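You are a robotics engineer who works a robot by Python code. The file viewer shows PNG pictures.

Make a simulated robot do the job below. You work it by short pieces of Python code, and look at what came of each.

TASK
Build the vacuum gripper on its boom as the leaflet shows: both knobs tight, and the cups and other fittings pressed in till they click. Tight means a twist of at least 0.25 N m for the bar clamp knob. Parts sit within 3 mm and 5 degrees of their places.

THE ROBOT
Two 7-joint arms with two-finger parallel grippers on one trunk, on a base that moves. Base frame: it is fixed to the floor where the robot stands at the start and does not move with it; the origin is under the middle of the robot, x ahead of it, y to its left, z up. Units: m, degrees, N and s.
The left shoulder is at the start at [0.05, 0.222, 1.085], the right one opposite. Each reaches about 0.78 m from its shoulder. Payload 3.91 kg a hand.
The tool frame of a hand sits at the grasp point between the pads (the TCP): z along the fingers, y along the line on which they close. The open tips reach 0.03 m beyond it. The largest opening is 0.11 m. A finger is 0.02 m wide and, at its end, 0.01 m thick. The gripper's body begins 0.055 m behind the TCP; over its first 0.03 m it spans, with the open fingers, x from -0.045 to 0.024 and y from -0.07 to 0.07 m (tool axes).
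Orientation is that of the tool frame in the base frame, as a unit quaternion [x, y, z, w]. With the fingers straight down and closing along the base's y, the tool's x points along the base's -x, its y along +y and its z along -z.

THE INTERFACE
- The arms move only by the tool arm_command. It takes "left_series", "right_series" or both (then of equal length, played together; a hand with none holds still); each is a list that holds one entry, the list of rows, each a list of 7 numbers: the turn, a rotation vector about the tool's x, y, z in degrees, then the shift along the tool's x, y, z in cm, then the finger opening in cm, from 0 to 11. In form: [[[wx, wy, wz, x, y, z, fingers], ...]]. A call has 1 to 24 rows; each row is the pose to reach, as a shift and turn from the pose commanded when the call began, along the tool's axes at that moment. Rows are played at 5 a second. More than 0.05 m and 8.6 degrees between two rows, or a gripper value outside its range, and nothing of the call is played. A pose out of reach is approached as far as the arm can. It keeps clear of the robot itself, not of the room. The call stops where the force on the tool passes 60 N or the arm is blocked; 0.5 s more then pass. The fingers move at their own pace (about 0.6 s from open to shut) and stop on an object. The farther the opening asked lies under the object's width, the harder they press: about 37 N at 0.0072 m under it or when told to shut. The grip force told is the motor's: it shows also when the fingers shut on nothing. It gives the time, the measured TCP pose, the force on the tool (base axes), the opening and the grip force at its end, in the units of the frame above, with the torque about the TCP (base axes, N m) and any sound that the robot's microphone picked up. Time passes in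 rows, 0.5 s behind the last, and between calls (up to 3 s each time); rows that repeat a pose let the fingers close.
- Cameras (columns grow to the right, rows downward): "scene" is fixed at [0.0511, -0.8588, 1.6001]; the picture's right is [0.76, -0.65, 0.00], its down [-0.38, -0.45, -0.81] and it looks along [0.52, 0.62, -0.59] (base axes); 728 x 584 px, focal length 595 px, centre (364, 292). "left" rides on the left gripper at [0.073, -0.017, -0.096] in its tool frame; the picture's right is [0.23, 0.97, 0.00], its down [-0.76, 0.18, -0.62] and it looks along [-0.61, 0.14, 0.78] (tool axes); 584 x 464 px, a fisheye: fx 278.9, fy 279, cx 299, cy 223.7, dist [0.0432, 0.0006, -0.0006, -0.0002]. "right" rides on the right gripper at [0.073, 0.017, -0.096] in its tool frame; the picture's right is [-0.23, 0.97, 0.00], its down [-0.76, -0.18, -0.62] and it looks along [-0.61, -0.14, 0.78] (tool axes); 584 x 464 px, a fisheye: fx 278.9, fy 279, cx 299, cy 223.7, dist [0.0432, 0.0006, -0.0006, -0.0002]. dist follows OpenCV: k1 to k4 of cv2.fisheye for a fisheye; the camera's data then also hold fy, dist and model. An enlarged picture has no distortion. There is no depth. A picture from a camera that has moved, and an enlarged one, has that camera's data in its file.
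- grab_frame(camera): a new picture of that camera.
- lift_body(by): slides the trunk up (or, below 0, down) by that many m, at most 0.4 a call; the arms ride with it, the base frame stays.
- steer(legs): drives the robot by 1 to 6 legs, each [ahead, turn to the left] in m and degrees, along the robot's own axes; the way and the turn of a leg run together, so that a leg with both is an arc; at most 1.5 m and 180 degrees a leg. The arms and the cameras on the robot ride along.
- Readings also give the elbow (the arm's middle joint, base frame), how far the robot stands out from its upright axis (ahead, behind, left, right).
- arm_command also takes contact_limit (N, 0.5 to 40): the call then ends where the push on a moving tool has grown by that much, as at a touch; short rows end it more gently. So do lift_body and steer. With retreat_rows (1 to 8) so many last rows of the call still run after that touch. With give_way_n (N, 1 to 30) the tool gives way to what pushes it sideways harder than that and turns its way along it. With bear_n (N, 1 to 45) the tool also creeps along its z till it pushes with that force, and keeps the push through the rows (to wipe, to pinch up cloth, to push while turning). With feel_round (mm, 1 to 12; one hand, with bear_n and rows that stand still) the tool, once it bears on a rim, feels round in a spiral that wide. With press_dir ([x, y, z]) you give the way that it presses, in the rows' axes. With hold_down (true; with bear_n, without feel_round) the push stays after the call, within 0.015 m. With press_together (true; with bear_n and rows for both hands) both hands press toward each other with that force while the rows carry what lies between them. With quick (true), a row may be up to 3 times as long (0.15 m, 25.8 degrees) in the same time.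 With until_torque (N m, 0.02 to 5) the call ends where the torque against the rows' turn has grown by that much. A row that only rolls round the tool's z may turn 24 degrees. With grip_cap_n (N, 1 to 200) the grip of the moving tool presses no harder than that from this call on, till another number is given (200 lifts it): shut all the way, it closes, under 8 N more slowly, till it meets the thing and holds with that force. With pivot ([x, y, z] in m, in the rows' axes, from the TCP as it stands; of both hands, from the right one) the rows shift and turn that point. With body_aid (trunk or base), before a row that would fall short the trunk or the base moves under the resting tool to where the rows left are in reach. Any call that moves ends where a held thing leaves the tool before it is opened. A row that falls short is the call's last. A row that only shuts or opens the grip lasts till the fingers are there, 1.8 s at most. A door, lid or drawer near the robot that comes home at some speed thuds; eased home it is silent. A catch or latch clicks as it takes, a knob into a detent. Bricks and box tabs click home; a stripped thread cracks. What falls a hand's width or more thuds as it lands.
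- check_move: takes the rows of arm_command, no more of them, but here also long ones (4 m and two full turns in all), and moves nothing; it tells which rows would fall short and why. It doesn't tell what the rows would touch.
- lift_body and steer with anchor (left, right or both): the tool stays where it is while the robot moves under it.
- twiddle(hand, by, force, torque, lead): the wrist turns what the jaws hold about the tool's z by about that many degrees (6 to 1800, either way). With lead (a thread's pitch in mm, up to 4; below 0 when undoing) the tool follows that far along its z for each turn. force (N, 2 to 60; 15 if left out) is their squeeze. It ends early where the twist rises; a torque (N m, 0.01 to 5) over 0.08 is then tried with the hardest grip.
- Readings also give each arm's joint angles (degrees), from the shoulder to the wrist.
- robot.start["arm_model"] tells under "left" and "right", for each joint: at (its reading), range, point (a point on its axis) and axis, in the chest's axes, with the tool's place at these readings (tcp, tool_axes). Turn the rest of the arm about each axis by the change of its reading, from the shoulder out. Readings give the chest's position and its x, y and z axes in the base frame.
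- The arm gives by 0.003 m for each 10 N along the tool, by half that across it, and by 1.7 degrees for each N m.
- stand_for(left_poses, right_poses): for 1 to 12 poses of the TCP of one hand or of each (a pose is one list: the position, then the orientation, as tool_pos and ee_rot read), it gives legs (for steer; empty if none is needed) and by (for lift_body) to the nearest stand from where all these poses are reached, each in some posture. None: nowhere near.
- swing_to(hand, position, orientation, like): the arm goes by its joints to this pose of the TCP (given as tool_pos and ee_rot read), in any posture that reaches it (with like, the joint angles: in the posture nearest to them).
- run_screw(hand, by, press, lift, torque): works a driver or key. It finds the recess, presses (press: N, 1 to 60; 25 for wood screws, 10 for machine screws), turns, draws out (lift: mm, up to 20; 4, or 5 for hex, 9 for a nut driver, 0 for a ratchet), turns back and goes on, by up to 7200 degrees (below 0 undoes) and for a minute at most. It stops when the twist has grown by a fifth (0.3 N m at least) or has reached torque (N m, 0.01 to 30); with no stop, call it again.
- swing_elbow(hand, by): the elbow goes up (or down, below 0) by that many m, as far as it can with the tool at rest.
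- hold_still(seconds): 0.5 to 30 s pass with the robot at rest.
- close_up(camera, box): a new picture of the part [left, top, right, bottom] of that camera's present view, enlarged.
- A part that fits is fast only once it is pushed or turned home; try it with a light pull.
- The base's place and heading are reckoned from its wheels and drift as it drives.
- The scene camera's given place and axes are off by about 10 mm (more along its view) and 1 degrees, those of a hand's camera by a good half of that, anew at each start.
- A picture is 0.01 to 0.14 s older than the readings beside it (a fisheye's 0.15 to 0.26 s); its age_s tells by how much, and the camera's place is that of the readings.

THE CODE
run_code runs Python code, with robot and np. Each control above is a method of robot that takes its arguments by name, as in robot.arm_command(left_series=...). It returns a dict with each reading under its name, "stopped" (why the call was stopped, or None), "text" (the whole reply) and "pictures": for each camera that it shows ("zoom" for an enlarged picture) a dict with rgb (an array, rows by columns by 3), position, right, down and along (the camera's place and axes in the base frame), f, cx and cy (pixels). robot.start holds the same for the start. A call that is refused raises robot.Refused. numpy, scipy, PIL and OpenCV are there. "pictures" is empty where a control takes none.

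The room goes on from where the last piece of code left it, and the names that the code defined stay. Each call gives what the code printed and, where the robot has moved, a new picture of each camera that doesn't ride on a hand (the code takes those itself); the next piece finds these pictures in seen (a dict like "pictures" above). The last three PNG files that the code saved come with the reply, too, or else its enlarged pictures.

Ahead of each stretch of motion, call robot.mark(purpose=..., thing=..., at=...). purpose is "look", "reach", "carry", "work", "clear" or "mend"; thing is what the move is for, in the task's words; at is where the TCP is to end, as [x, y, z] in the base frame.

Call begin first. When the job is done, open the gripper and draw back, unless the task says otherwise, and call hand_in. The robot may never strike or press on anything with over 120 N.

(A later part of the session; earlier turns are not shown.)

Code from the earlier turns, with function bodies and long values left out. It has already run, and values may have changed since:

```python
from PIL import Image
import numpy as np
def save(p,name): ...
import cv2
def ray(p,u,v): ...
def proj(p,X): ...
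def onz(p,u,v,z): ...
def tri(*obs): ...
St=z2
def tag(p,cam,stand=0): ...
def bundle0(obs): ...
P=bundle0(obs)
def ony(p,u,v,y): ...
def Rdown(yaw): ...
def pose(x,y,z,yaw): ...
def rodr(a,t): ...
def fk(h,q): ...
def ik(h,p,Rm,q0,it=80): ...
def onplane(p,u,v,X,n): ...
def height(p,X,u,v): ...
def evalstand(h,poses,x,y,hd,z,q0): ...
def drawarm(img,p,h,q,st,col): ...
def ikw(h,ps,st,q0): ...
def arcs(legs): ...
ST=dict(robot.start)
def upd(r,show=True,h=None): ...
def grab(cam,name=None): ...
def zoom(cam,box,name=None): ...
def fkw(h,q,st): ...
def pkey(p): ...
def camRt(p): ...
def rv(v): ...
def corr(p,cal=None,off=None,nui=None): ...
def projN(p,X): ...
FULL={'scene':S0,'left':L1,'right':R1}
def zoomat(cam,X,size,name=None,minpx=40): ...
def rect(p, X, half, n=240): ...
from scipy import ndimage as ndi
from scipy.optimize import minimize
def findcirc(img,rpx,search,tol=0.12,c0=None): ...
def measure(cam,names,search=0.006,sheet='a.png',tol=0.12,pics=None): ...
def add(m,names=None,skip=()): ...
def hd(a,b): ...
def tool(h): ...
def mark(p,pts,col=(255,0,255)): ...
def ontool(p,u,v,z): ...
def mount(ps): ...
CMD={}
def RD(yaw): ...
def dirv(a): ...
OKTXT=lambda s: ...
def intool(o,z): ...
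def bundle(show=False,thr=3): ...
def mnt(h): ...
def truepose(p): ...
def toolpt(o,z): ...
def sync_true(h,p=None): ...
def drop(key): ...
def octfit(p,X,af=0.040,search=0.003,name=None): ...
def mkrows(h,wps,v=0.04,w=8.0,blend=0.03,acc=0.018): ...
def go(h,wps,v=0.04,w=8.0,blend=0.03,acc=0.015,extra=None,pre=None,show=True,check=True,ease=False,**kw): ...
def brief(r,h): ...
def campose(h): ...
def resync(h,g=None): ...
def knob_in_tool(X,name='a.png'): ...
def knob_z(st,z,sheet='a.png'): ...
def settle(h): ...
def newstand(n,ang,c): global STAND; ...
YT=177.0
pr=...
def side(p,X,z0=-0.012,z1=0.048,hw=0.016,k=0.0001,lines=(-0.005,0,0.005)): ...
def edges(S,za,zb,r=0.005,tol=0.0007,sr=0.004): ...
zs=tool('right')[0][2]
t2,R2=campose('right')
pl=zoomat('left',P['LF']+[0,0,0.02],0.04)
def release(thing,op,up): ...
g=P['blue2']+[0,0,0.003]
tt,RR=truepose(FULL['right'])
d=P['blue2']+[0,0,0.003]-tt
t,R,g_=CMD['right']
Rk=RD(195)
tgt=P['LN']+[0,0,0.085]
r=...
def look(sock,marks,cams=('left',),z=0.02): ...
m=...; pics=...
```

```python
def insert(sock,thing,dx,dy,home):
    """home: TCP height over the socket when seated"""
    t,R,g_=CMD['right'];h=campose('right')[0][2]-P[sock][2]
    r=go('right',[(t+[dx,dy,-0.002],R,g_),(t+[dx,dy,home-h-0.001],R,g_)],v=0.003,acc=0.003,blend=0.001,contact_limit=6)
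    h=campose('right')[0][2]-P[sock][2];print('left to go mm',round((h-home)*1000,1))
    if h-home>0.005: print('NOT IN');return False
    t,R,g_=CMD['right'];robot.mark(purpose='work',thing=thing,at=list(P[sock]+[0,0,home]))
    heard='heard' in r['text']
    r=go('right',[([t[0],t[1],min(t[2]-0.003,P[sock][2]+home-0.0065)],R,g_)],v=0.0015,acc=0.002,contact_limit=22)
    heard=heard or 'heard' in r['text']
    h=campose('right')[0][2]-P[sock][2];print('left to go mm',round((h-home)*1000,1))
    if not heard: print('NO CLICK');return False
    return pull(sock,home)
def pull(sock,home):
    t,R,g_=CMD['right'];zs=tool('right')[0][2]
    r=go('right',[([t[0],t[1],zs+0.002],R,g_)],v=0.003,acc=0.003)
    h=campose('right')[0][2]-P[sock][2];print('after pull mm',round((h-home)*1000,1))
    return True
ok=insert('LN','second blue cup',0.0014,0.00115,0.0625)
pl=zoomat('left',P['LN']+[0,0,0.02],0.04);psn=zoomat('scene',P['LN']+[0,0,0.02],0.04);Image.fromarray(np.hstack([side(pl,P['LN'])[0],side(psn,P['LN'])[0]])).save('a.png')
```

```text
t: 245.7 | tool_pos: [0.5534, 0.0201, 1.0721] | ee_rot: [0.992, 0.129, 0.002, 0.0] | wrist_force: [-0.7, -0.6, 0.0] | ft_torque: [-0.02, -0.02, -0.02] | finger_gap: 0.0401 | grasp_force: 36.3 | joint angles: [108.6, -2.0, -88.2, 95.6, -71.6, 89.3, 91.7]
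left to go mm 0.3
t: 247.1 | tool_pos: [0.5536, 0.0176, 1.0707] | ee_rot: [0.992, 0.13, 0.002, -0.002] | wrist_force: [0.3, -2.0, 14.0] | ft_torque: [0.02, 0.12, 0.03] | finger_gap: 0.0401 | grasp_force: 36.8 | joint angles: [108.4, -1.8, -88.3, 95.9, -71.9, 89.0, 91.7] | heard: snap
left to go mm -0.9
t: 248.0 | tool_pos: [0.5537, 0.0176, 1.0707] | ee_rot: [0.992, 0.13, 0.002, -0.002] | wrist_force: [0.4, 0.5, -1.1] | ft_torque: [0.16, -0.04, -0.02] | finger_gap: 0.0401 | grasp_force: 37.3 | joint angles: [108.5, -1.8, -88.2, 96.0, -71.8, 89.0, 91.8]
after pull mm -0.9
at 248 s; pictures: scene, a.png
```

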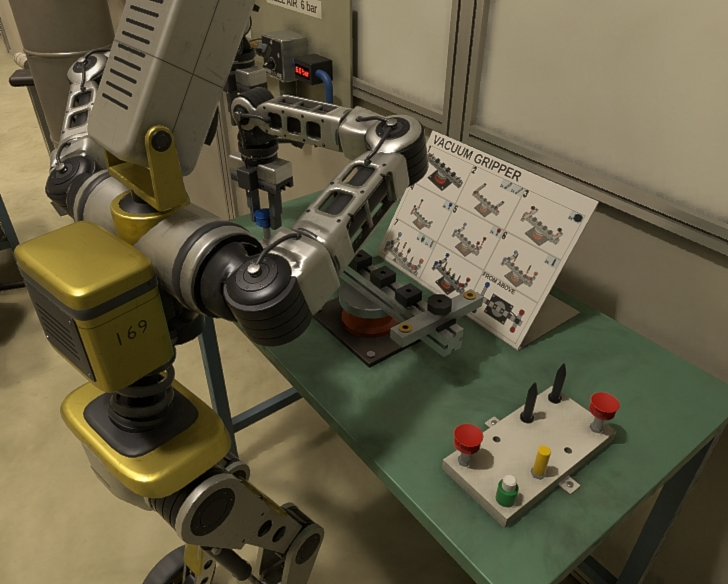

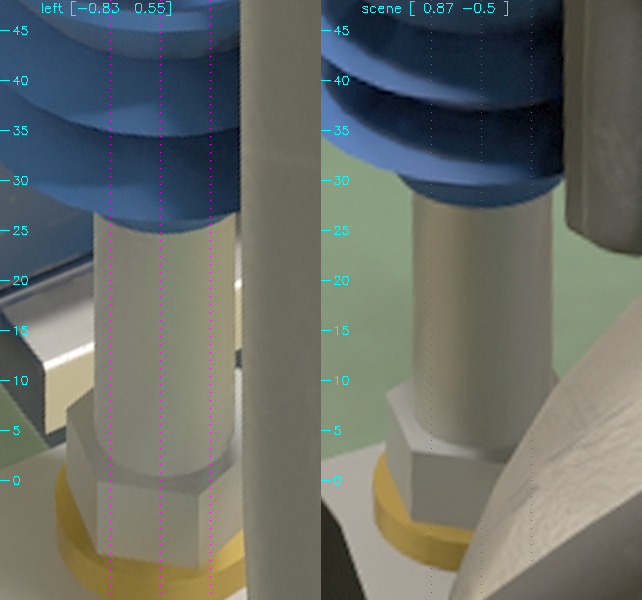

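```python
def pull(sock,home):
    t,R,g_=CMD['right'];F=ST['right_wrist_force'][2]
    r=go('right',[(t+[0,0,(F+5)/1900],R,g_)],v=0.003,acc=0.003)
    h=campose('right')[0][2]-P[sock][2];print('after pull mm',round((h-home)*1000,1))
    return h-home<0.0015 and ST['right_wrist_force'][2]<-2.5
ok=pull('LN',0.0625)
if ok:
    release('second blue cup',0.062,0.04)
    g=P['red2']+[0,0,0.003];t,R,g_=CMD['right']
    robot.mark(purpose='reach',thing='red cup',at=list(g))
    r=go('right',[(t+[0.025,-0.08,0.01],R,0.062),(g+[-0.005,0.02,0.135],RD(YT),0.062),(g+[0,0,0.06],RD(YT),0.062),(g,RD(YT),0.062)],blend=[0.04,0.05,0.02],v=0.045,acc=0.014)
    settle('right');print(ST['right_elbow'])
    m=measure('right',['red2'],search=0.004,sheet='a.png');save(FULL['right'],'b.png')
    p=zoomat('scene',P['LN']+[0,0,0.025],0.05,'c.png')
```

```text
t: 248.5 | tool_pos: [0.5537, 0.0176, 1.0707] | ee_rot: [0.992, 0.13, 0.002, -0.002] | wrist_force: [-1.0, -0.6, -8.5] | ft_torque: [0.17, -0.02, -0.05] | finger_gap: 0.0401 | grasp_force: 36.9 | joint angles: [108.5, -1.8, -88.2, 96.1, -71.7, 89.0, 91.8]
after pull mm -0.8
t: 250.5 | tool_pos: [0.5526, 0.0195, 1.1151] | ee_rot: [0.992, 0.13, 0.002, -0.002] | wrist_force: [0.2, 0.3, -0.3] | ft_torque: [-0.01, 0.04, 0.0] | finger_gap: 0.0622 | grasp_force: 0.1 | joint angles: [112.3, -2.1, -84.2, 92.5, -67.7, 93.4, 90.3]
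t: 255.0 | tool_pos: [0.74, -0.6127, 0.9482] | ee_rot: [1.0, -0.028, -0.001, -0.002] | wrist_force: [-0.1, -0.3, -0.5] | ft_torque: [0.01, 0.0, 0.01] | finger_gap: 0.0622 | grasp_force: 0.0 | joint angles: [85.2, 81.2, -90.2, 76.3, -89.3, 85.0, 6.8]
t: 255.5 | tool_pos: [0.74, -0.6126, 0.9486] | ee_rot: [1.0, -0.028, -0.001, -0.002] | wrist_force: [-0.4, -0.9, -0.1] | mean force: [-0.07, 0.11, -0.17] | ft_torque: [0.0, 0.0, 0.03] | finger_gap: 0.0622 | grasp_force: 0.1 | joint angles: [85.2, 81.2, -90.2, 76.3, -89.4, 85.1, 6.8]
[0.4544, -0.6132, 1.1639]
red2     d mm [-0.1   1.67] r 21.17 score 1.27
at 256 s; pictures: scene, a.png, b.png, c.png
```

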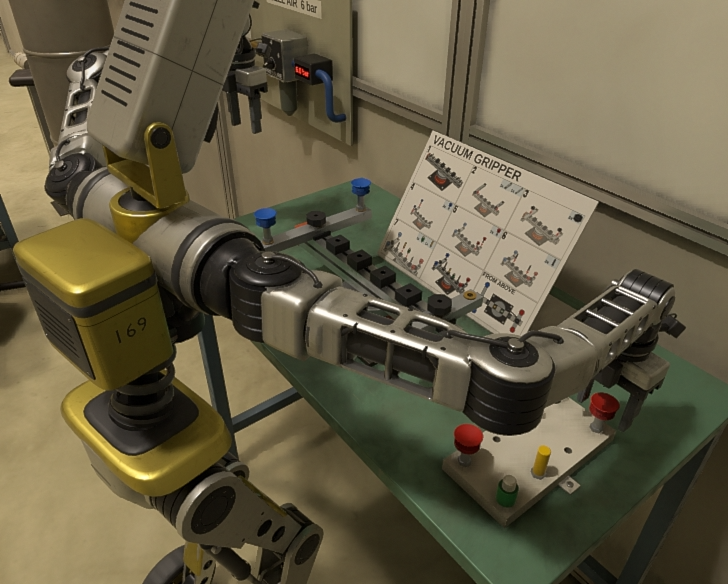

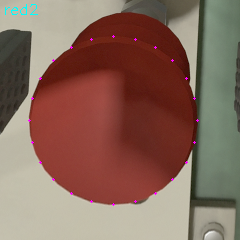

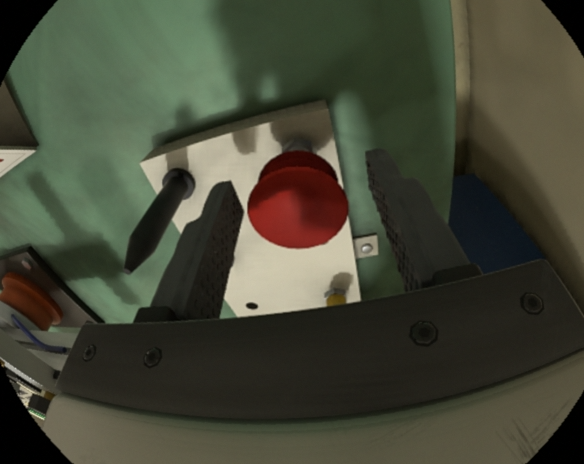

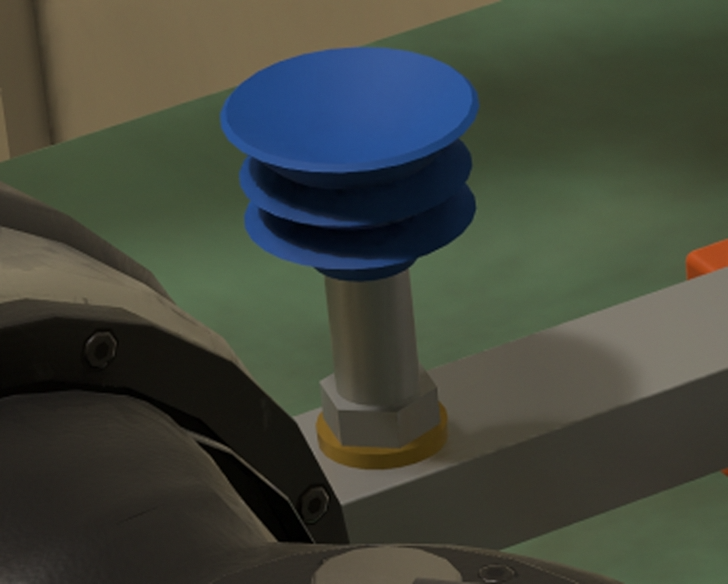

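```python
def centre_and_grip(o,zt,op,z_true=None):
    t2,R2=campose('right');z=t2[2]-z_true
    k=toolpt(o,z);print('part in tool',k*1000)
    t,R,g_=CMD['right'];return go('right',[(t+R2@(k-[0,0,zt]),R,op)],extra=[0.0])
prevs=[pr,pics['right']]
r=centre_and_grip(m['red2'],0.003,0.056,P['red2'][2]+0.0005)
robot.mark(purpose='carry',thing='red cup',at=list(P['SF']+[0,0,0.063]))
resync('right');t,R,g_=CMD['right'];Rk=RD(YT)
tgt=P['SF']+[0,0,0.085]
r=go('right',[(t+[0,0,0.15],R,0.0),(tgt+[0,-0.02,0.036],Rk,0.0),(tgt,Rk,0.0)],blend=[0.05,0.03],v=0.035,acc=0.009)
def toolview(p,z,half=0.014,n=280,rs=(0.005,)):
    g=(np.arange(n)-(n-1)/2)*(2*half/n);U,V=np.meshgrid(g,g);Rm,tm=mnt(p['cam'])
    q=dict(p);q['position']=tm;q['right'],q['down'],q['along']=Rm.T
    uv=projN(q,np.stack([-V,U,np.full_like(U,z)],-1)).astype(np.float32);im=cv2.remap(p['rgb'],uv[...,0],uv[...,1],cv2.INTER_CUBIC)
    t=np.clip((im/255.)**0.6*280,0,255).astype(np.uint8).copy()
    for rr in rs:
        for a in np.linspace(0,2*np.pi,24,endpoint=False): cv2.circle(t,(int(round((n-1)/2+rr/(2*half/n)*np.cos(a))),int(round((n-1)/2+rr/(2*half/n)*np.sin(a)))),1,(255,0,255),-1)
    return t
if not r['stopped']:
    m,pics=look('SF',['kB','s4','s3','red1'],('left','scene'))
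    Image.fromarray(np.hstack([toolview(p,0.076) for p in prevs+[pics['right']]])).save('c.png')
```

```text
part in tool [ 0.1119 -1.3233  3.0872]
t: 256.6 | tool_pos: [0.7411, -0.6119, 0.9484] | ee_rot: [1.0, -0.028, -0.001, -0.002] | wrist_force: [0.3, 0.1, 1.3] | ft_torque: [0.04, -0.01, 0.0] | finger_gap: 0.0401 | grasp_force: 36.6 | joint angles: [85.2, 81.1, -90.1, 76.4, -89.4, 85.1, 7.1]
t: 260.5 | tool_pos: [0.7175, -0.3522, 1.0937] | ee_rot: [1.0, -0.024, 0.0, -0.001] | wrist_force: [0.6, 0.6, -1.4] | ft_torque: [-0.01, 0.02, -0.03] | finger_gap: 0.0401 | grasp_force: 36.6 | joint angles: [103.0, 61.4, -83.8, 104.0, -79.5, 105.5, 56.1]
t: 261.0 | tool_pos: [0.7179, -0.3523, 1.0935] | ee_rot: [1.0, -0.024, 0.0, -0.001] | wrist_force: [0.2, -0.3, 0.0] | mean force: [0.32, 0.05, -0.67] | ft_torque: [0.01, 0.0, 0.02] | finger_gap: 0.0401 | grasp_force: 36.5 | joint angles: [103.0, 61.4, -83.8, 103.9, -79.5, 105.5, 56.0]
[0.5392, -0.5616, 1.2024]
SF       d mm [-0.61 -0.12] r 11.26 score 0.61
kB       d mm [-3.83 -3.39] r 4.58 score 0.20
s4       d mm [ 3.84 -0.21] r 5.23 score 0.15
s3       d mm [-1.43  0.17] r 5.47 score 1.05
red1     d mm [-2.01 -0.45] r 21.03 score 0.99
TCP over socket [-3.0207  0.2365 83.792 ]
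at 261 s; pictures: scene, a.png, b.png, c.png
```

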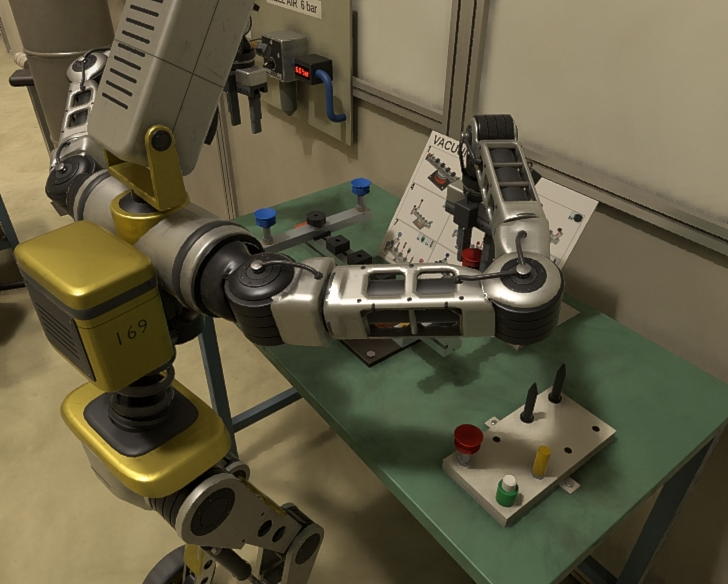

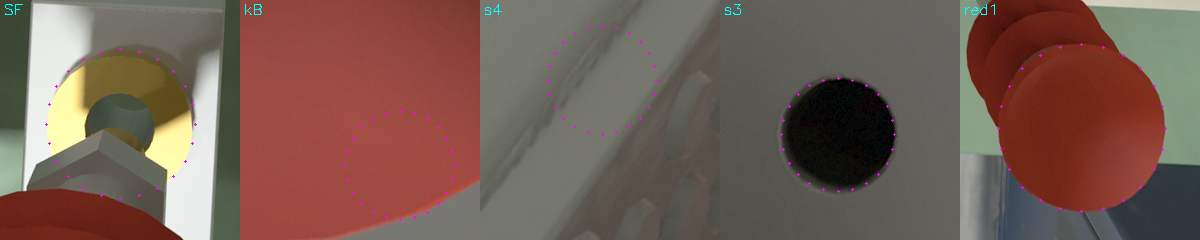

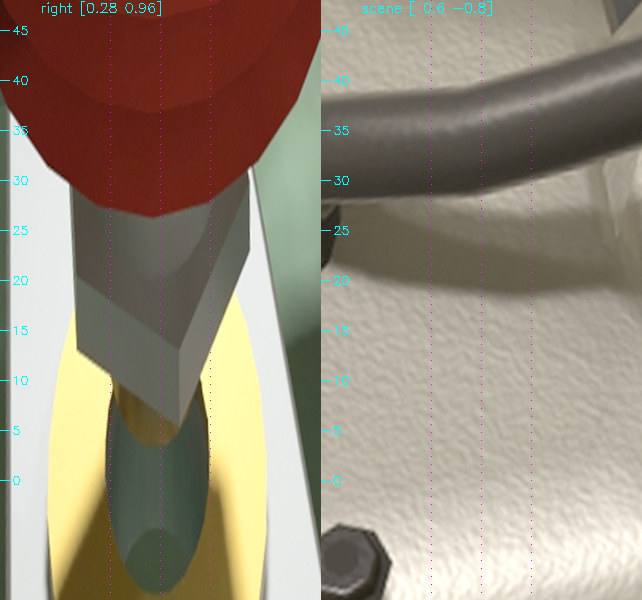

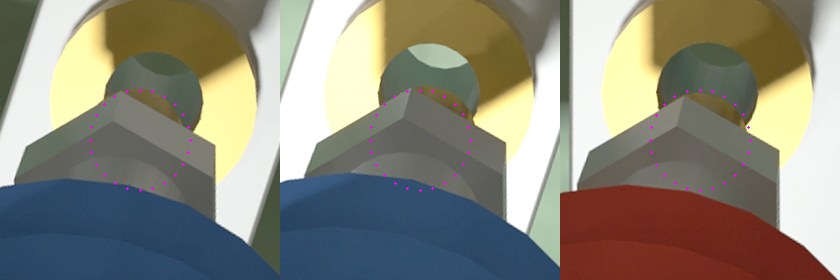

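```python
def fixcirc(p,X,rs,half=0.014,n=280,arc=None,search=0.003):
    im0=rect(p,X,half,n);k=2*half/n;im=np.sqrt(im0.astype(float)+4)
    gx=ndi.gaussian_filter(im,(1.3,1.3,0),order=(0,1,0));gy=ndi.gaussian_filter(im,(1.3,1.3,0),order=(1,0,0))
    d=corr(p)['position']-X;a0=np.arctan2(-d[0],-d[1]);a=a0+np.radians(np.linspace(-arc,arc,50)) if arc else np.linspace(0,2*np.pi,72)
    ca,sa=np.cos(a),np.sin(a)
    def f(x):
        s=0
        for r_ in rs:
            co=[x[1]+r_/k*sa,x[0]+r_/k*ca];g1=np.stack([ndi.map_coordinates(gx[...,c],co,order=1) for c in range(3)],-1);g2=np.stack([ndi.map_coordinates(gy[...,c],co,order=1) for c in range(3)],-1)
            s-=np.sqrt(np.clip(np.linalg.norm(g1*ca[:,None]+g2*sa[:,None],axis=-1)-np.linalg.norm(-g1*sa[:,None]+g2*ca[:,None],axis=-1),0,None)).mean()
        return s
    c0=(n-1)/2;g=np.arange(-search/k,search/k+1,2.5);x0=np.array(min(([c0+i,c0+j] for i in g for j in g),key=f))
    x=minimize(f,x0,method='Nelder-Mead',options=dict(initial_simplex=np.vstack([x0,x0+np.eye(2)]))).x
    W=np.array([X[0]-(x[1]-c0)*k,X[1]-(x[0]-c0)*k,X[2]]);t=np.clip((im0/255.)**0.6*280,0,255).astype(np.uint8).copy()
    for r_ in rs:
        for c_,s_ in zip(ca[::2],sa[::2]): cv2.circle(t,(int(round(x[0]+r_/k*c_)),int(round(x[1]+r_/k*s_))),1,(255,0,255),-1)
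    return (p,*proj(corr(p),W)),W,t
o,W,t_=fixcirc(pics['right'],P['SF'],[0.00525,0.011],arc=95);print((W-P['SF'])*1000);Image.fromarray(t_).save('a.png')
add({'SF':o});add(m,['s3','red1']);bundle(['SF'])
tt,RR=truepose(FULL['right']);off=tt+RR@[-0.0002,0.0001,0.077]-P['SF'];print('plug over socket',off*1000)
```

```text
[-1.2724  0.036   0.    ]
rms 0.5 outliers [('blue2', ('right', 0), 3.3)]
scene [-0.8 -2.4 -3.7  2.5  6.1 -3.3] +- [1.7 1.9 1.8 1.8 2.  1.9]
left [-3.   2.4  0.7 -1.  -5.9 10.8] +- [0.2 1.  1.4 0.9 0.7 0.7]
right [-0.4  1.2  9.  -5.2 -4.2  4.8] +- [0.2 1.  1.4 1.5 1.2 0.9]
tip [ 9.9225 56.5232 26.316 ] off {0: array([-0.5,  4.9,  4.1]), 1: array([ -0.4,  -4.6, -10.5]), 2: array([0., 0., 0.])} nui max 2.6
SF       [ 0.7199 -0.3528  1.0094] [0.5 0.5 1.7] 3
plug over socket [-2.0458  0.0691  6.6236]
at 261 s; pictures: a.png
```

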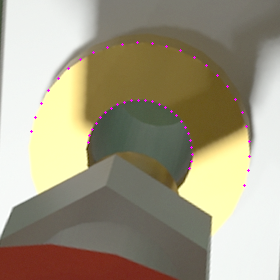

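```python
prevs.append(pics['right'])
ok=insert('SF','red cup',-off[0],-off[1],0.0622);print(ok)
```

```text
t: 262.9 | tool_pos: [0.7209, -0.351, 1.0721] | ee_rot: [1.0, -0.024, 0.001, -0.001] | wrist_force: [0.3, -0.7, 1.1] | ft_torque: [-0.01, 0.01, -0.03] | finger_gap: 0.0401 | grasp_force: 36.7 | joint angles: [100.5, 62.0, -84.7, 104.8, -81.4, 102.8, 55.7]
left to go mm 0.6
t: 264.1 | tool_pos: [0.7201, -0.3519, 1.0704] | ee_rot: [1.0, -0.025, 0.003, 0.001] | wrist_force: [-0.1, -3.1, 15.7] | ft_torque: [-0.18, 0.14, 0.02] | finger_gap: 0.0401 | grasp_force: 37.4 | joint angles: [100.2, 62.0, -84.7, 104.9, -81.8, 102.7, 55.7] | heard: snap
left to go mm -0.1
t: 265.7 | tool_pos: [0.7193, -0.3527, 1.0761] | ee_rot: [1.0, -0.027, 0.001, 0.0] | wrist_force: [-0.4, -0.1, -1.4] | ft_torque: [0.03, 0.04, 0.01] | finger_gap: 0.0401 | grasp_force: 36.3 | joint angles: [100.6, 61.9, -84.2, 104.6, -81.2, 103.3, 55.7] | heard: pop
after pull mm 3.7
False
at 266 s; pictures: scene
```

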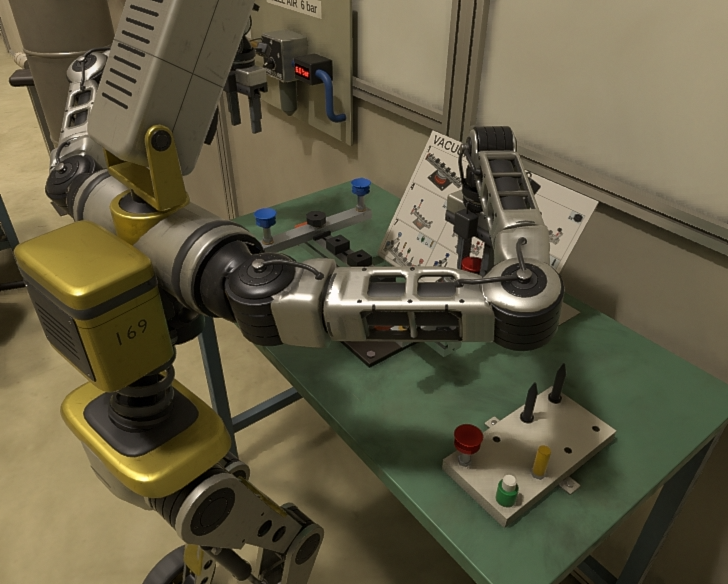

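```python
def hgt(sock): return campose('right')[0][2]-P[sock][2]
def pull(sock,home):
    t,R,g_=CMD['right'];F=ST['right_wrist_force'][2]
    if F>3: r=go('right',[(t+[0,0,F/3500],R,g_)],v=0.003,acc=0.003)
    t,R,g_=CMD['right'];F=ST['right_wrist_force'][2];h0=hgt(sock)
    r=go('right',[(t+[0,0,0.0055],R,g_)],v=0.0006,acc=0.001,contact_limit=float(np.clip(F,0,3))+3.0)
    h=hgt(sock);print('after pull mm',round((h-home)*1000,1),round((h-h0)*1000,1))
    return bool(r['stopped']) and 'heard' not in r['text'] and h-home<0.002
def insert(sock,thing,dx,dy,home):
    t,R,g_=CMD['right'];h=hgt(sock)
    r=go('right',[(t+[dx,dy,-0.002],R,g_),(t+[dx,dy,home-h+0.001],R,g_)],v=0.003,acc=0.003,blend=0.001,contact_limit=6)
    h=hgt(sock);print('left to go mm',round((h-home)*1000,1))
    if h-home>0.006: print('NOT IN');return False
    t,R,g_=CMD['right'];robot.mark(purpose='work',thing=thing,at=list(P[sock]+[0,0,home]))
    heard='snap' in r['text']
    r=go('right',[(t+[0,0,home-h-0.010],R,g_)],v=0.0015,acc=0.002,contact_limit=16)
    heard=heard or 'snap' in r['text']
    print('left to go mm',round((hgt(sock)-home)*1000,1))
    if not heard: print('NO CLICK');return False
    return pull(sock,home)
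t,R,g_=CMD['right']
robot.mark(purpose='mend',thing='red cup',at=list(P['SF']+[0,0,0.0622]))
r=go('right',[(t+[0,0,0.016],R,g_)],v=0.008,acc=0.005)
print((campose('right')[0]-P['SF'])*1000)
p=zoomat('right',P['SF']+[0,0,0.012],0.02);o,W,t_=fixcirc(p,P['SF'],[0.00525,0.011],arc=70)
t2,R2=campose('right');off=t2+R2@[-0.0002,0.0001,0.077]-W;print('plug over socket',off*1000)
Image.fromarray(np.hstack([t_,toolview(prevs[-1],0.076),toolview(p,0.076)])).save('a.png')
```

```text
t: 266.7 | tool_pos: [0.7195, -0.3507, 1.0904] | ee_rot: [1.0, -0.026, 0.001, 0.0] | wrist_force: [-0.2, -0.2, -0.1] | ft_torque: [0.0, 0.01, 0.02] | finger_gap: 0.0401 | grasp_force: 36.6 | joint angles: [102.0, 61.0, -83.2, 103.6, -80.0, 105.3, 55.9]
[ 0.1602  2.3291 80.6791]
plug over socket [0.485 1.345 3.679]
at 267 s; pictures: scene, a.png
```

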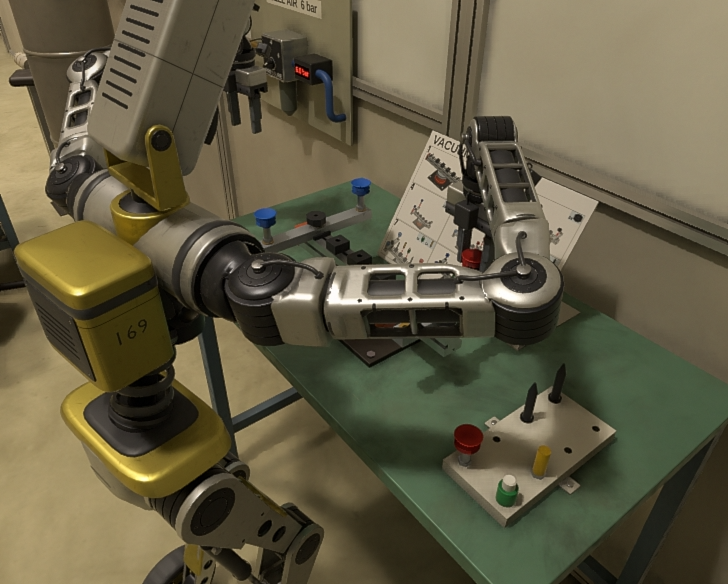

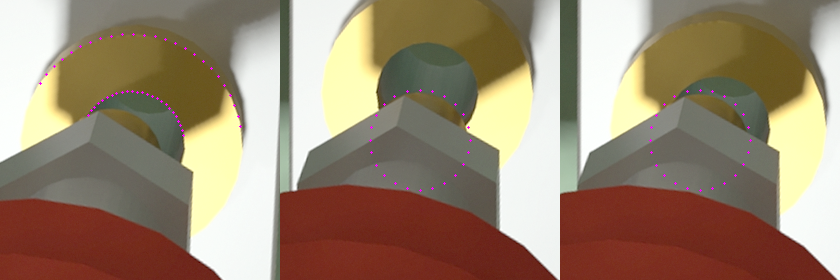

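```python
ok=insert('SF','red cup',-0.0002,-0.0012,0.0622);print(ok)
```

```text
t: 268.3 | tool_pos: [0.7198, -0.3531, 1.0752] | ee_rot: [1.0, -0.025, 0.0, -0.002] | wrist_force: [1.0, 2.8, 0.5] | ft_torque: [0.16, -0.03, -0.02] | finger_gap: 0.0401 | grasp_force: 36.9 | joint angles: [102.1, 62.4, -86.2, 104.8, -80.6, 102.3, 55.4]
left to go mm 3.7
t: 270.7 | tool_pos: [0.7197, -0.3517, 1.0715] | ee_rot: [1.0, -0.026, 0.003, 0.003] | wrist_force: [-2.8, 2.3, 1.6] | ft_torque: [0.02, -0.03, -0.01] | finger_gap: 0.0401 | grasp_force: 36.5 | joint angles: [101.6, 62.1, -86.1, 105.0, -81.2, 102.1, 55.6] | heard: snap | stopped in row 10 (right hand): the force on the tool changed by as much as was asked; the commanded pose now lies on the row's line, as far along as the tool got
left to go mm -0.1
t: 272.5 | tool_pos: [0.7197, -0.3517, 1.0715] | ee_rot: [1.0, -0.026, 0.002, 0.003] | wrist_force: [-2.1, 2.7, 0.7] | ft_torque: [0.0, 0.0, -0.03] | finger_gap: 0.0401 | grasp_force: 37.3 | joint angles: [101.5, 62.1, -86.1, 105.0, -81.2, 102.2, 55.7] | stopped in row 6 (right hand): the force on the tool changed by as much as was asked; the commanded pose now lies on the row's line, as far along as the tool got
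after pull mm -0.1 0.0
True
at 272 s; pictures: scene
```

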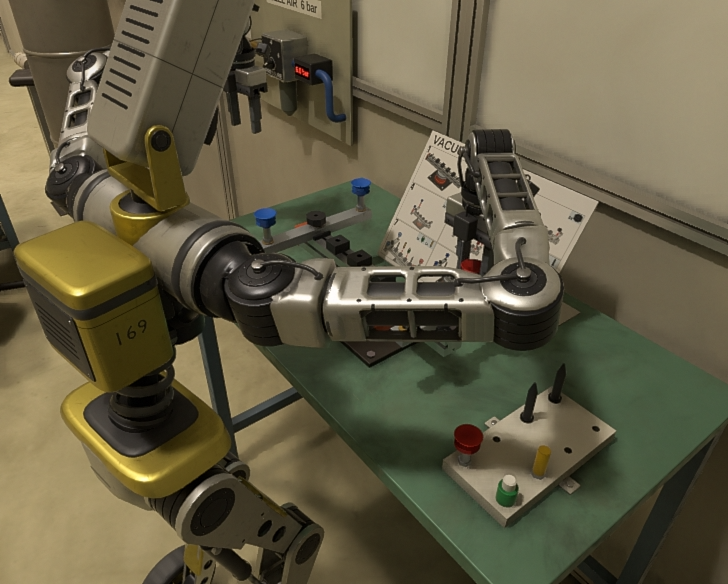

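```python
release('red cup',0.062,0.04)
g=P['red1']+[0,0,0.003];t,R,g_=CMD['right']
robot.mark(purpose='reach',thing='second red cup',at=list(g))
r=go('right',[(t+[-0.045,-0.04,0.003],R,0.062),(g+[0.015,0.015,0.115],RD(YT),0.062),(g+[0,0,0.06],RD(YT),0.062),(g,RD(YT),0.062)],blend=[0.03,0.04,0.02],v=0.04,acc=0.014)
settle('right');print(ST['right_elbow'])
m=measure('right',['red1'],search=0.004,sheet='a.png');save(FULL['right'],'b.png')
p=zoomat('scene',P['SF']+[0,0,0.025],0.05,'c.png')
```

```text
t: 274.1 | tool_pos: [0.7188, -0.3523, 1.1117] | ee_rot: [1.0, -0.026, 0.002, 0.002] | wrist_force: [0.7, -0.2, 0.1] | ft_torque: [0.03, 0.01, -0.04] | finger_gap: 0.0621 | grasp_force: 0.0 | joint angles: [105.2, 60.3, -83.4, 101.9, -78.3, 107.6, 55.5]
t: 277.1 | tool_pos: [0.5348, -0.5256, 0.9466] | ee_rot: [1.0, -0.025, 0.0, -0.003] | wrist_force: [-0.2, -0.4, -1.5] | ft_torque: [0.03, 0.03, 0.0] | finger_gap: 0.0621 | grasp_force: 0.1 | joint angles: [91.0, 118.2, -97.0, 133.0, -94.2, 85.8, 26.6]
t: 277.6 | tool_pos: [0.5346, -0.5257, 0.9469] | ee_rot: [1.0, -0.025, 0.001, -0.003] | wrist_force: [1.1, 0.1, -0.2] | mean force: [0.08, -0.24, 0.0] | ft_torque: [0.01, 0.01, -0.02] | finger_gap: 0.0621 | grasp_force: 0.0 | joint angles: [91.0, 118.3, -96.9, 133.0, -94.2, 85.8, 26.6]
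[0.2651, -0.6221, 1.1604]
red1     d mm [-0.46  0.29] r 20.97 score 1.18
at 278 s; pictures: scene, a.png, b.png, c.png
```

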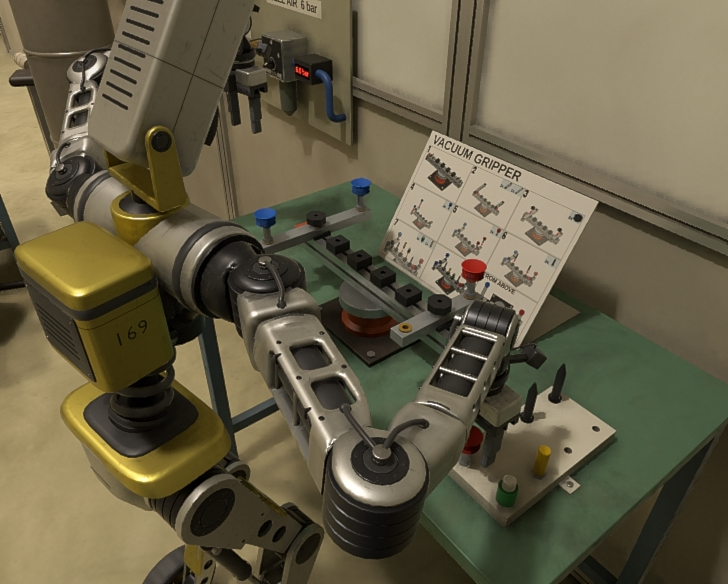

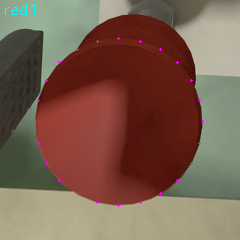

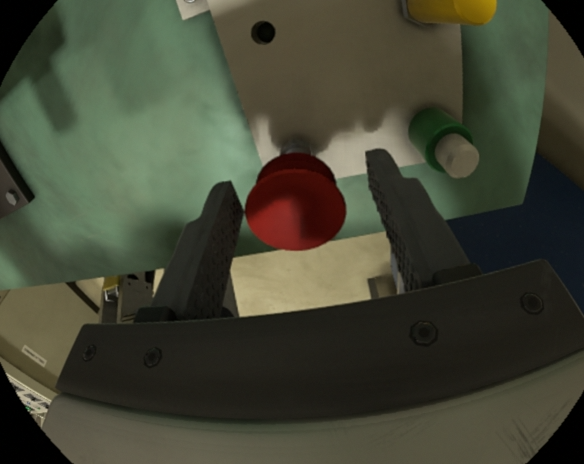

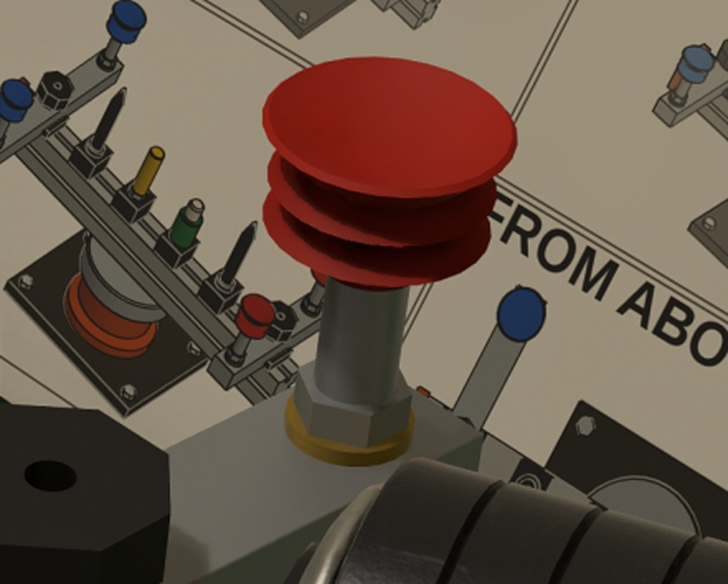

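```python
ms=measure('scene',['SN'],search=0.003,sheet=None);add(ms)
r=centre_and_grip(m['red1'],0.003,0.056,P['red1'][2])
robot.mark(purpose='carry',thing='second red cup',at=list(P['SN']+[0,0,0.0622]))
resync('right');t,R,g_=CMD['right'];Rk=RD(YT)
tgt=P['SN']+[0,0,0.085]
r=go('right',[(t+[0,0,0.07],R,0.0),(tgt+[-0.005,-0.06,0.03],Rk,0.0),(tgt+[0,0,0.02],Rk,0.0),(tgt,Rk,0.0)],blend=[0.035,0.03,0.012],v=0.032,acc=0.009)
def plug_off(sock,pics,k,rs,arc=95):
    o,W,t_=fixcirc(pics['right'],P[sock],rs,arc=arc);t2,R2=truepose(pics['right']);off=t2+R2@k-W;print('plug over socket',off*1000);return o,off,t_
if not r['stopped']:
    m,pics=look('SN',['s4','s3','grn'],('left','scene'))
    o,off,t_=plug_off('SN',pics,[0,0.0001,0.077],[0.00525,0.011])
    Image.fromarray(np.hstack([t_]+[toolview(p,0.076) for p in prevs+[pics['right']]])).save('c.png')
```

```text
SN       d mm [0.03 0.02] r 10.97 score 0.91
part in tool [-0.1051 -2.3328  2.0544]
t: 278.6 | tool_pos: [0.5348, -0.5239, 0.9481] | ee_rot: [1.0, -0.026, 0.001, -0.002] | wrist_force: [-0.2, -0.4, -0.7] | ft_torque: [0.03, 0.02, 0.04] | finger_gap: 0.0404 | grasp_force: 36.6 | joint angles: [91.0, 118.0, -96.8, 133.2, -94.2, 85.9, 27.2]
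t: 281.7 | tool_pos: [0.5773, -0.3427, 1.095] | ee_rot: [1.0, -0.026, -0.001, 0.002] | wrist_force: [-0.1, 0.1, 0.1] | ft_torque: [0.02, -0.01, 0.02] | finger_gap: 0.0404 | grasp_force: 36.7 | joint angles: [100.6, 73.4, -71.2, 134.6, -66.5, 108.3, 77.3]
t: 282.2 | tool_pos: [0.5772, -0.3428, 1.0953] | ee_rot: [1.0, -0.026, -0.001, 0.002] | wrist_force: [-0.2, -0.1, 0.0] | mean force: [-0.17, 0.06, -0.7] | ft_torque: [0.0, 0.0, 0.01] | finger_gap: 0.0404 | grasp_force: 38.0 | joint angles: [100.6, 73.5, -71.1, 134.6, -66.4, 108.3, 77.2]
[0.4847, -0.5954, 1.1909]
SN       d mm [0.02 0.79] r 11.05 score 0.68
s4       d mm [0.2  0.65] r 5.60 score 1.00
s3       d mm [0.12 0.58] r 5.25 score 1.12
grn      d mm [0.49 1.11] r 8.98 score 0.46
TCP over socket [ 0.3391  2.813  85.8674]
plug over socket [-0.1121  1.7607  8.8685]
at 282 s; pictures: scene, a.png, b.png, c.png
```

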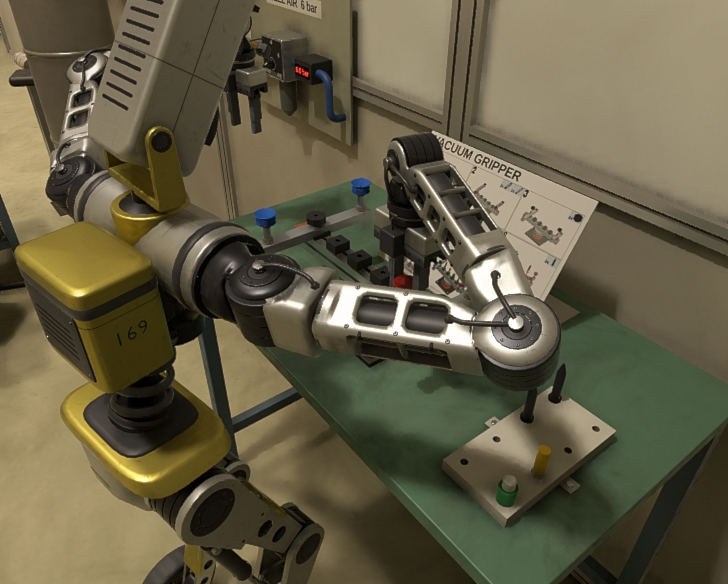

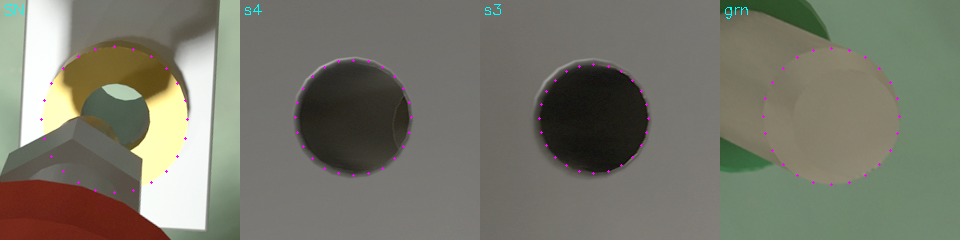

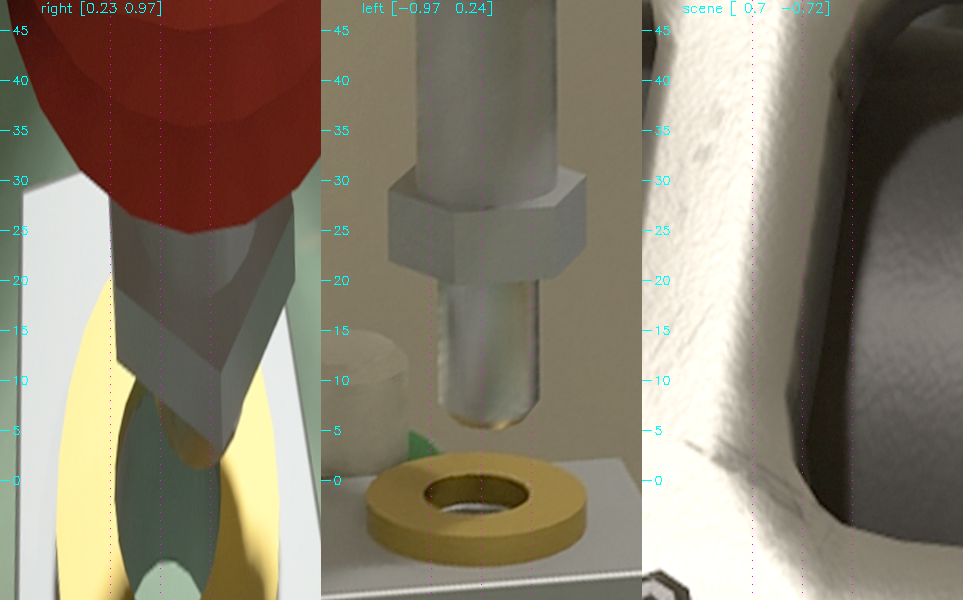

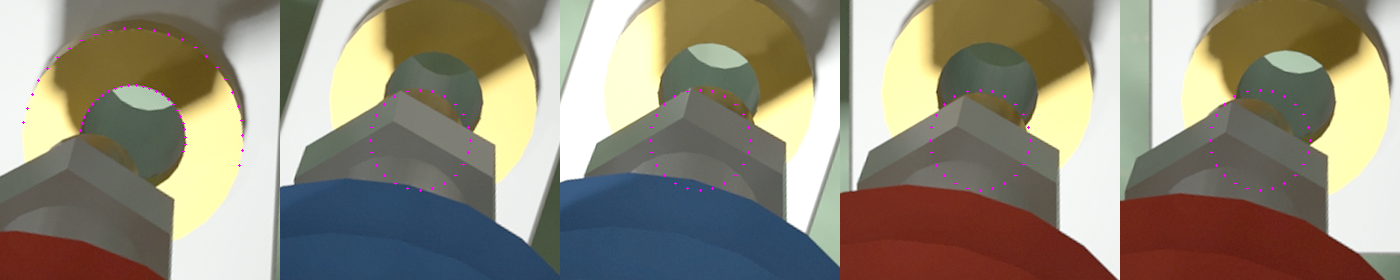

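```python
add({'SN':o});add(m,['s4','s3'])
ok=insert('SN','second red cup',0.0004,-0.0032,0.0622);print(ok)
pl=zoomat('left',P['SN']+[0,0,0.02],0.04);Image.fromarray(side(pl,P['SN'])[0]).save('a.png')
FULL['scene']=grab('scene')
ims=[]
for k in ('pin1','pin2','yel','grn'):
    X=np.array([P[k][0],P[k][1],0.886]);ims.append(side(St,X,z0=-0.015,z1=0.085,hw=0.02,k=0.00015)[0])
Image.fromarray(np.hstack(ims)).save('b.png')
```

```text
t: 284.5 | tool_pos: [0.5771, -0.3463, 1.0727] | ee_rot: [1.0, -0.026, -0.001, 0.001] | wrist_force: [-0.9, 0.8, -0.7] | ft_torque: [0.04, 0.0, -0.04] | finger_gap: 0.0404 | grasp_force: 36.4 | joint angles: [97.2, 75.8, -72.7, 136.6, -70.5, 105.4, 75.5]
left to go mm 1.6
t: 286.4 | tool_pos: [0.5762, -0.345, 1.071] | ee_rot: [1.0, -0.026, -0.002, 0.006] | wrist_force: [0.9, 5.0, -0.1] | ft_torque: [0.04, -0.01, 0.05] | finger_gap: 0.0404 | grasp_force: 37.0 | joint angles: [96.8, 75.6, -72.7, 136.8, -70.9, 105.4, 75.8] | heard: snap | stopped in row 7 (right hand): the force on the tool changed by as much as was asked; the commanded pose now lies on the row's line, as far along as the tool got
left to go mm -1.7
t: 287.3 | tool_pos: [0.5761, -0.3445, 1.071] | ee_rot: [1.0, -0.026, -0.002, 0.008] | wrist_force: [0.1, 4.2, -0.7] | ft_torque: [0.19, -0.03, 0.0] | finger_gap: 0.0404 | grasp_force: 36.2 | joint angles: [96.8, 75.3, -72.7, 136.8, -71.0, 105.6, 76.1] | stopped in row 2 (right hand): the force on the tool changed by as much as was asked; the commanded pose now lies on the row's line, as far along as the tool got
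after pull mm -0.4 1.3
True
at 287 s; pictures: scene, a.png, b.png
```

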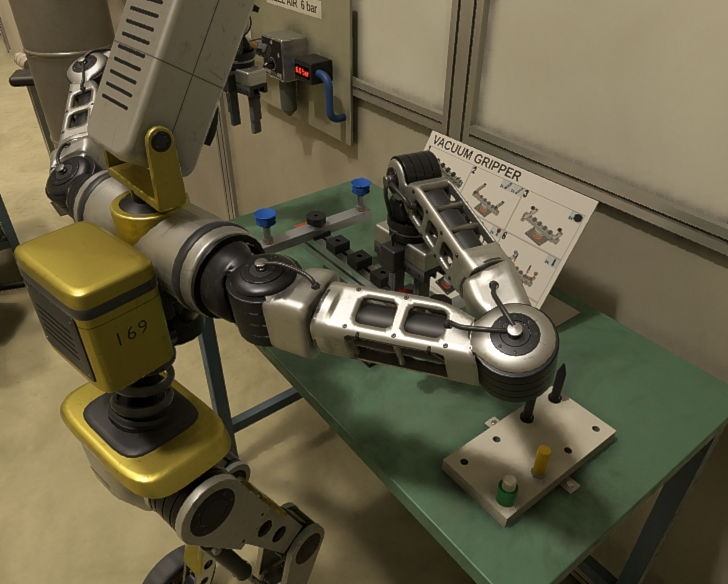

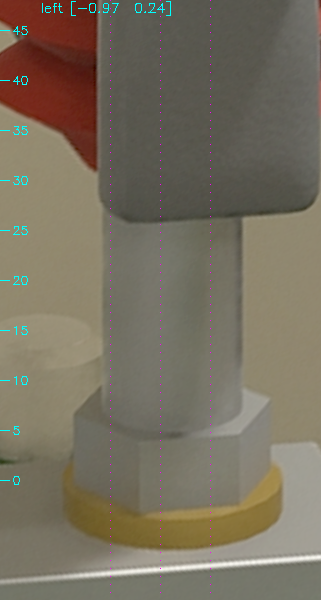

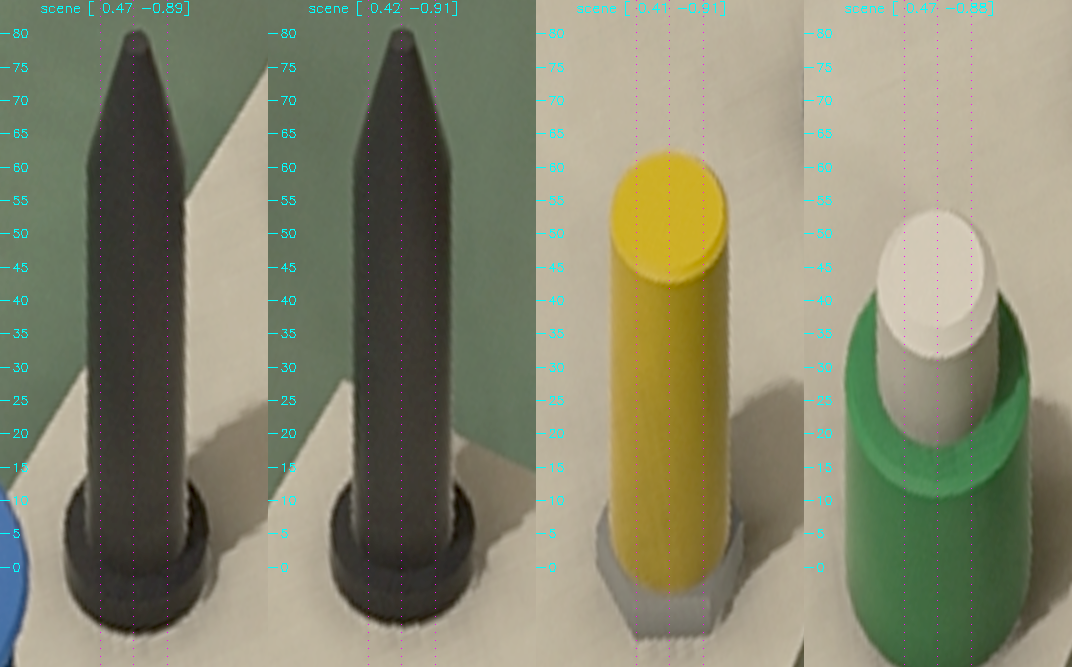

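```python
bundle(['pin1','pin2','yel','grn'])
release('second red cup',0.062,0.04)
ZT=0.8863
g=np.array([P['pin1'][0],P['pin1'][1],ZT+0.058]);t,R,g_=CMD['right']
robot.mark(purpose='reach',thing='black pin',at=list(g))
r=go('right',[(t+[0.025,-0.05,0.0],R,0.055),(g+[-0.005,0.012,0.115],RD(YT),0.04),(g+[0,0,0.07],RD(YT),0.04),(g,RD(YT),0.036)],blend=[0.03,0.04,0.02],v=0.04,acc=0.014)
settle('right');print(ST['right_elbow'])
FULL['right']=grab('right','b.png')
X=np.array([g[0],g[1],ZT+0.005]);p=zoomat('right',X,0.025);o,W,t_=fixcirc(p,X,[0.011],half=0.018,arc=115);print((W-X)*1000)
Image.fromarray(np.hstack([t_,toolview(p,0.053,half=0.018,rs=(0.011,0.0075))])).save('a.png')
p=zoomat('scene',P['SN']+[0,0,0.025],0.05,'c.png')
```

```text
rms 0.49 outliers [('blue2', ('right', 0), 3.3)]
scene [-0.9 -2.5 -3.8  2.4  6.2 -3.3] +- [1.7 1.9 1.8 1.8 2.  1.9]
left [-3.   2.4  0.7 -1.  -5.9 10.8] +- [0.2 1.  1.3 0.9 0.7 0.7]
right [-0.4  1.2  9.  -5.2 -4.3  4.8] +- [0.2 1.  1.4 1.5 1.1 0.9]
tip [ 9.9241 56.5341 26.3349] off {0: array([-0.4,  5.1,  4.2]), 1: array([ -0.3,  -4.5, -10.5]), 2: array([0., 0., 0.])} nui max 2.6
pin1     [ 0.6739 -0.5299  0.9641] [0.6 0.5 1.7] 3
pin2     [ 0.7436 -0.5336  0.9647] [0.7 0.5 1.7] 3
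yel      [ 0.6004 -0.6068  0.9386] [0.6 0.5 1.7] 4
grn      [ 0.5303 -0.6035  0.928 ] [0.6 0.5 1.7] 3
t: 289.4 | tool_pos: [0.5763, -0.3469, 1.1108] | ee_rot: [1.0, -0.025, 0.001, 0.0] | wrist_force: [0.2, -0.4, 0.3] | ft_torque: [0.0, 0.02, 0.0] | finger_gap: 0.0621 | grasp_force: 0.0 | joint angles: [101.2, 73.4, -68.4, 133.0, -64.4, 110.6, 76.7]
t: 292.2 | tool_pos: [0.6741, -0.5311, 0.9429] | ee_rot: [1.0, -0.025, 0.003, -0.006] | wrist_force: [-0.3, -0.1, 0.3] | ft_torque: [0.03, 0.0, -0.01] | finger_gap: 0.0365 | grasp_force: 0.1 | joint angles: [75.4, 91.3, -81.7, 105.8, -90.9, 83.3, 26.2]
t: 292.7 | tool_pos: [0.6742, -0.5309, 0.9432] | ee_rot: [1.0, -0.025, 0.003, -0.006] | wrist_force: [0.2, 0.7, -0.7] | mean force: [-0.32, 0.01, -0.08] | ft_torque: [0.0, 0.0, 0.02] | finger_gap: 0.0365 | grasp_force: 0.1 | joint angles: [75.5, 91.3, -81.7, 105.8, -90.9, 83.3, 26.2]
[0.403, -0.6276, 1.1632]
[ 0.3592 -0.035   0.    ]
at 293 s; pictures: scene, b.png, a.png, c.png
```

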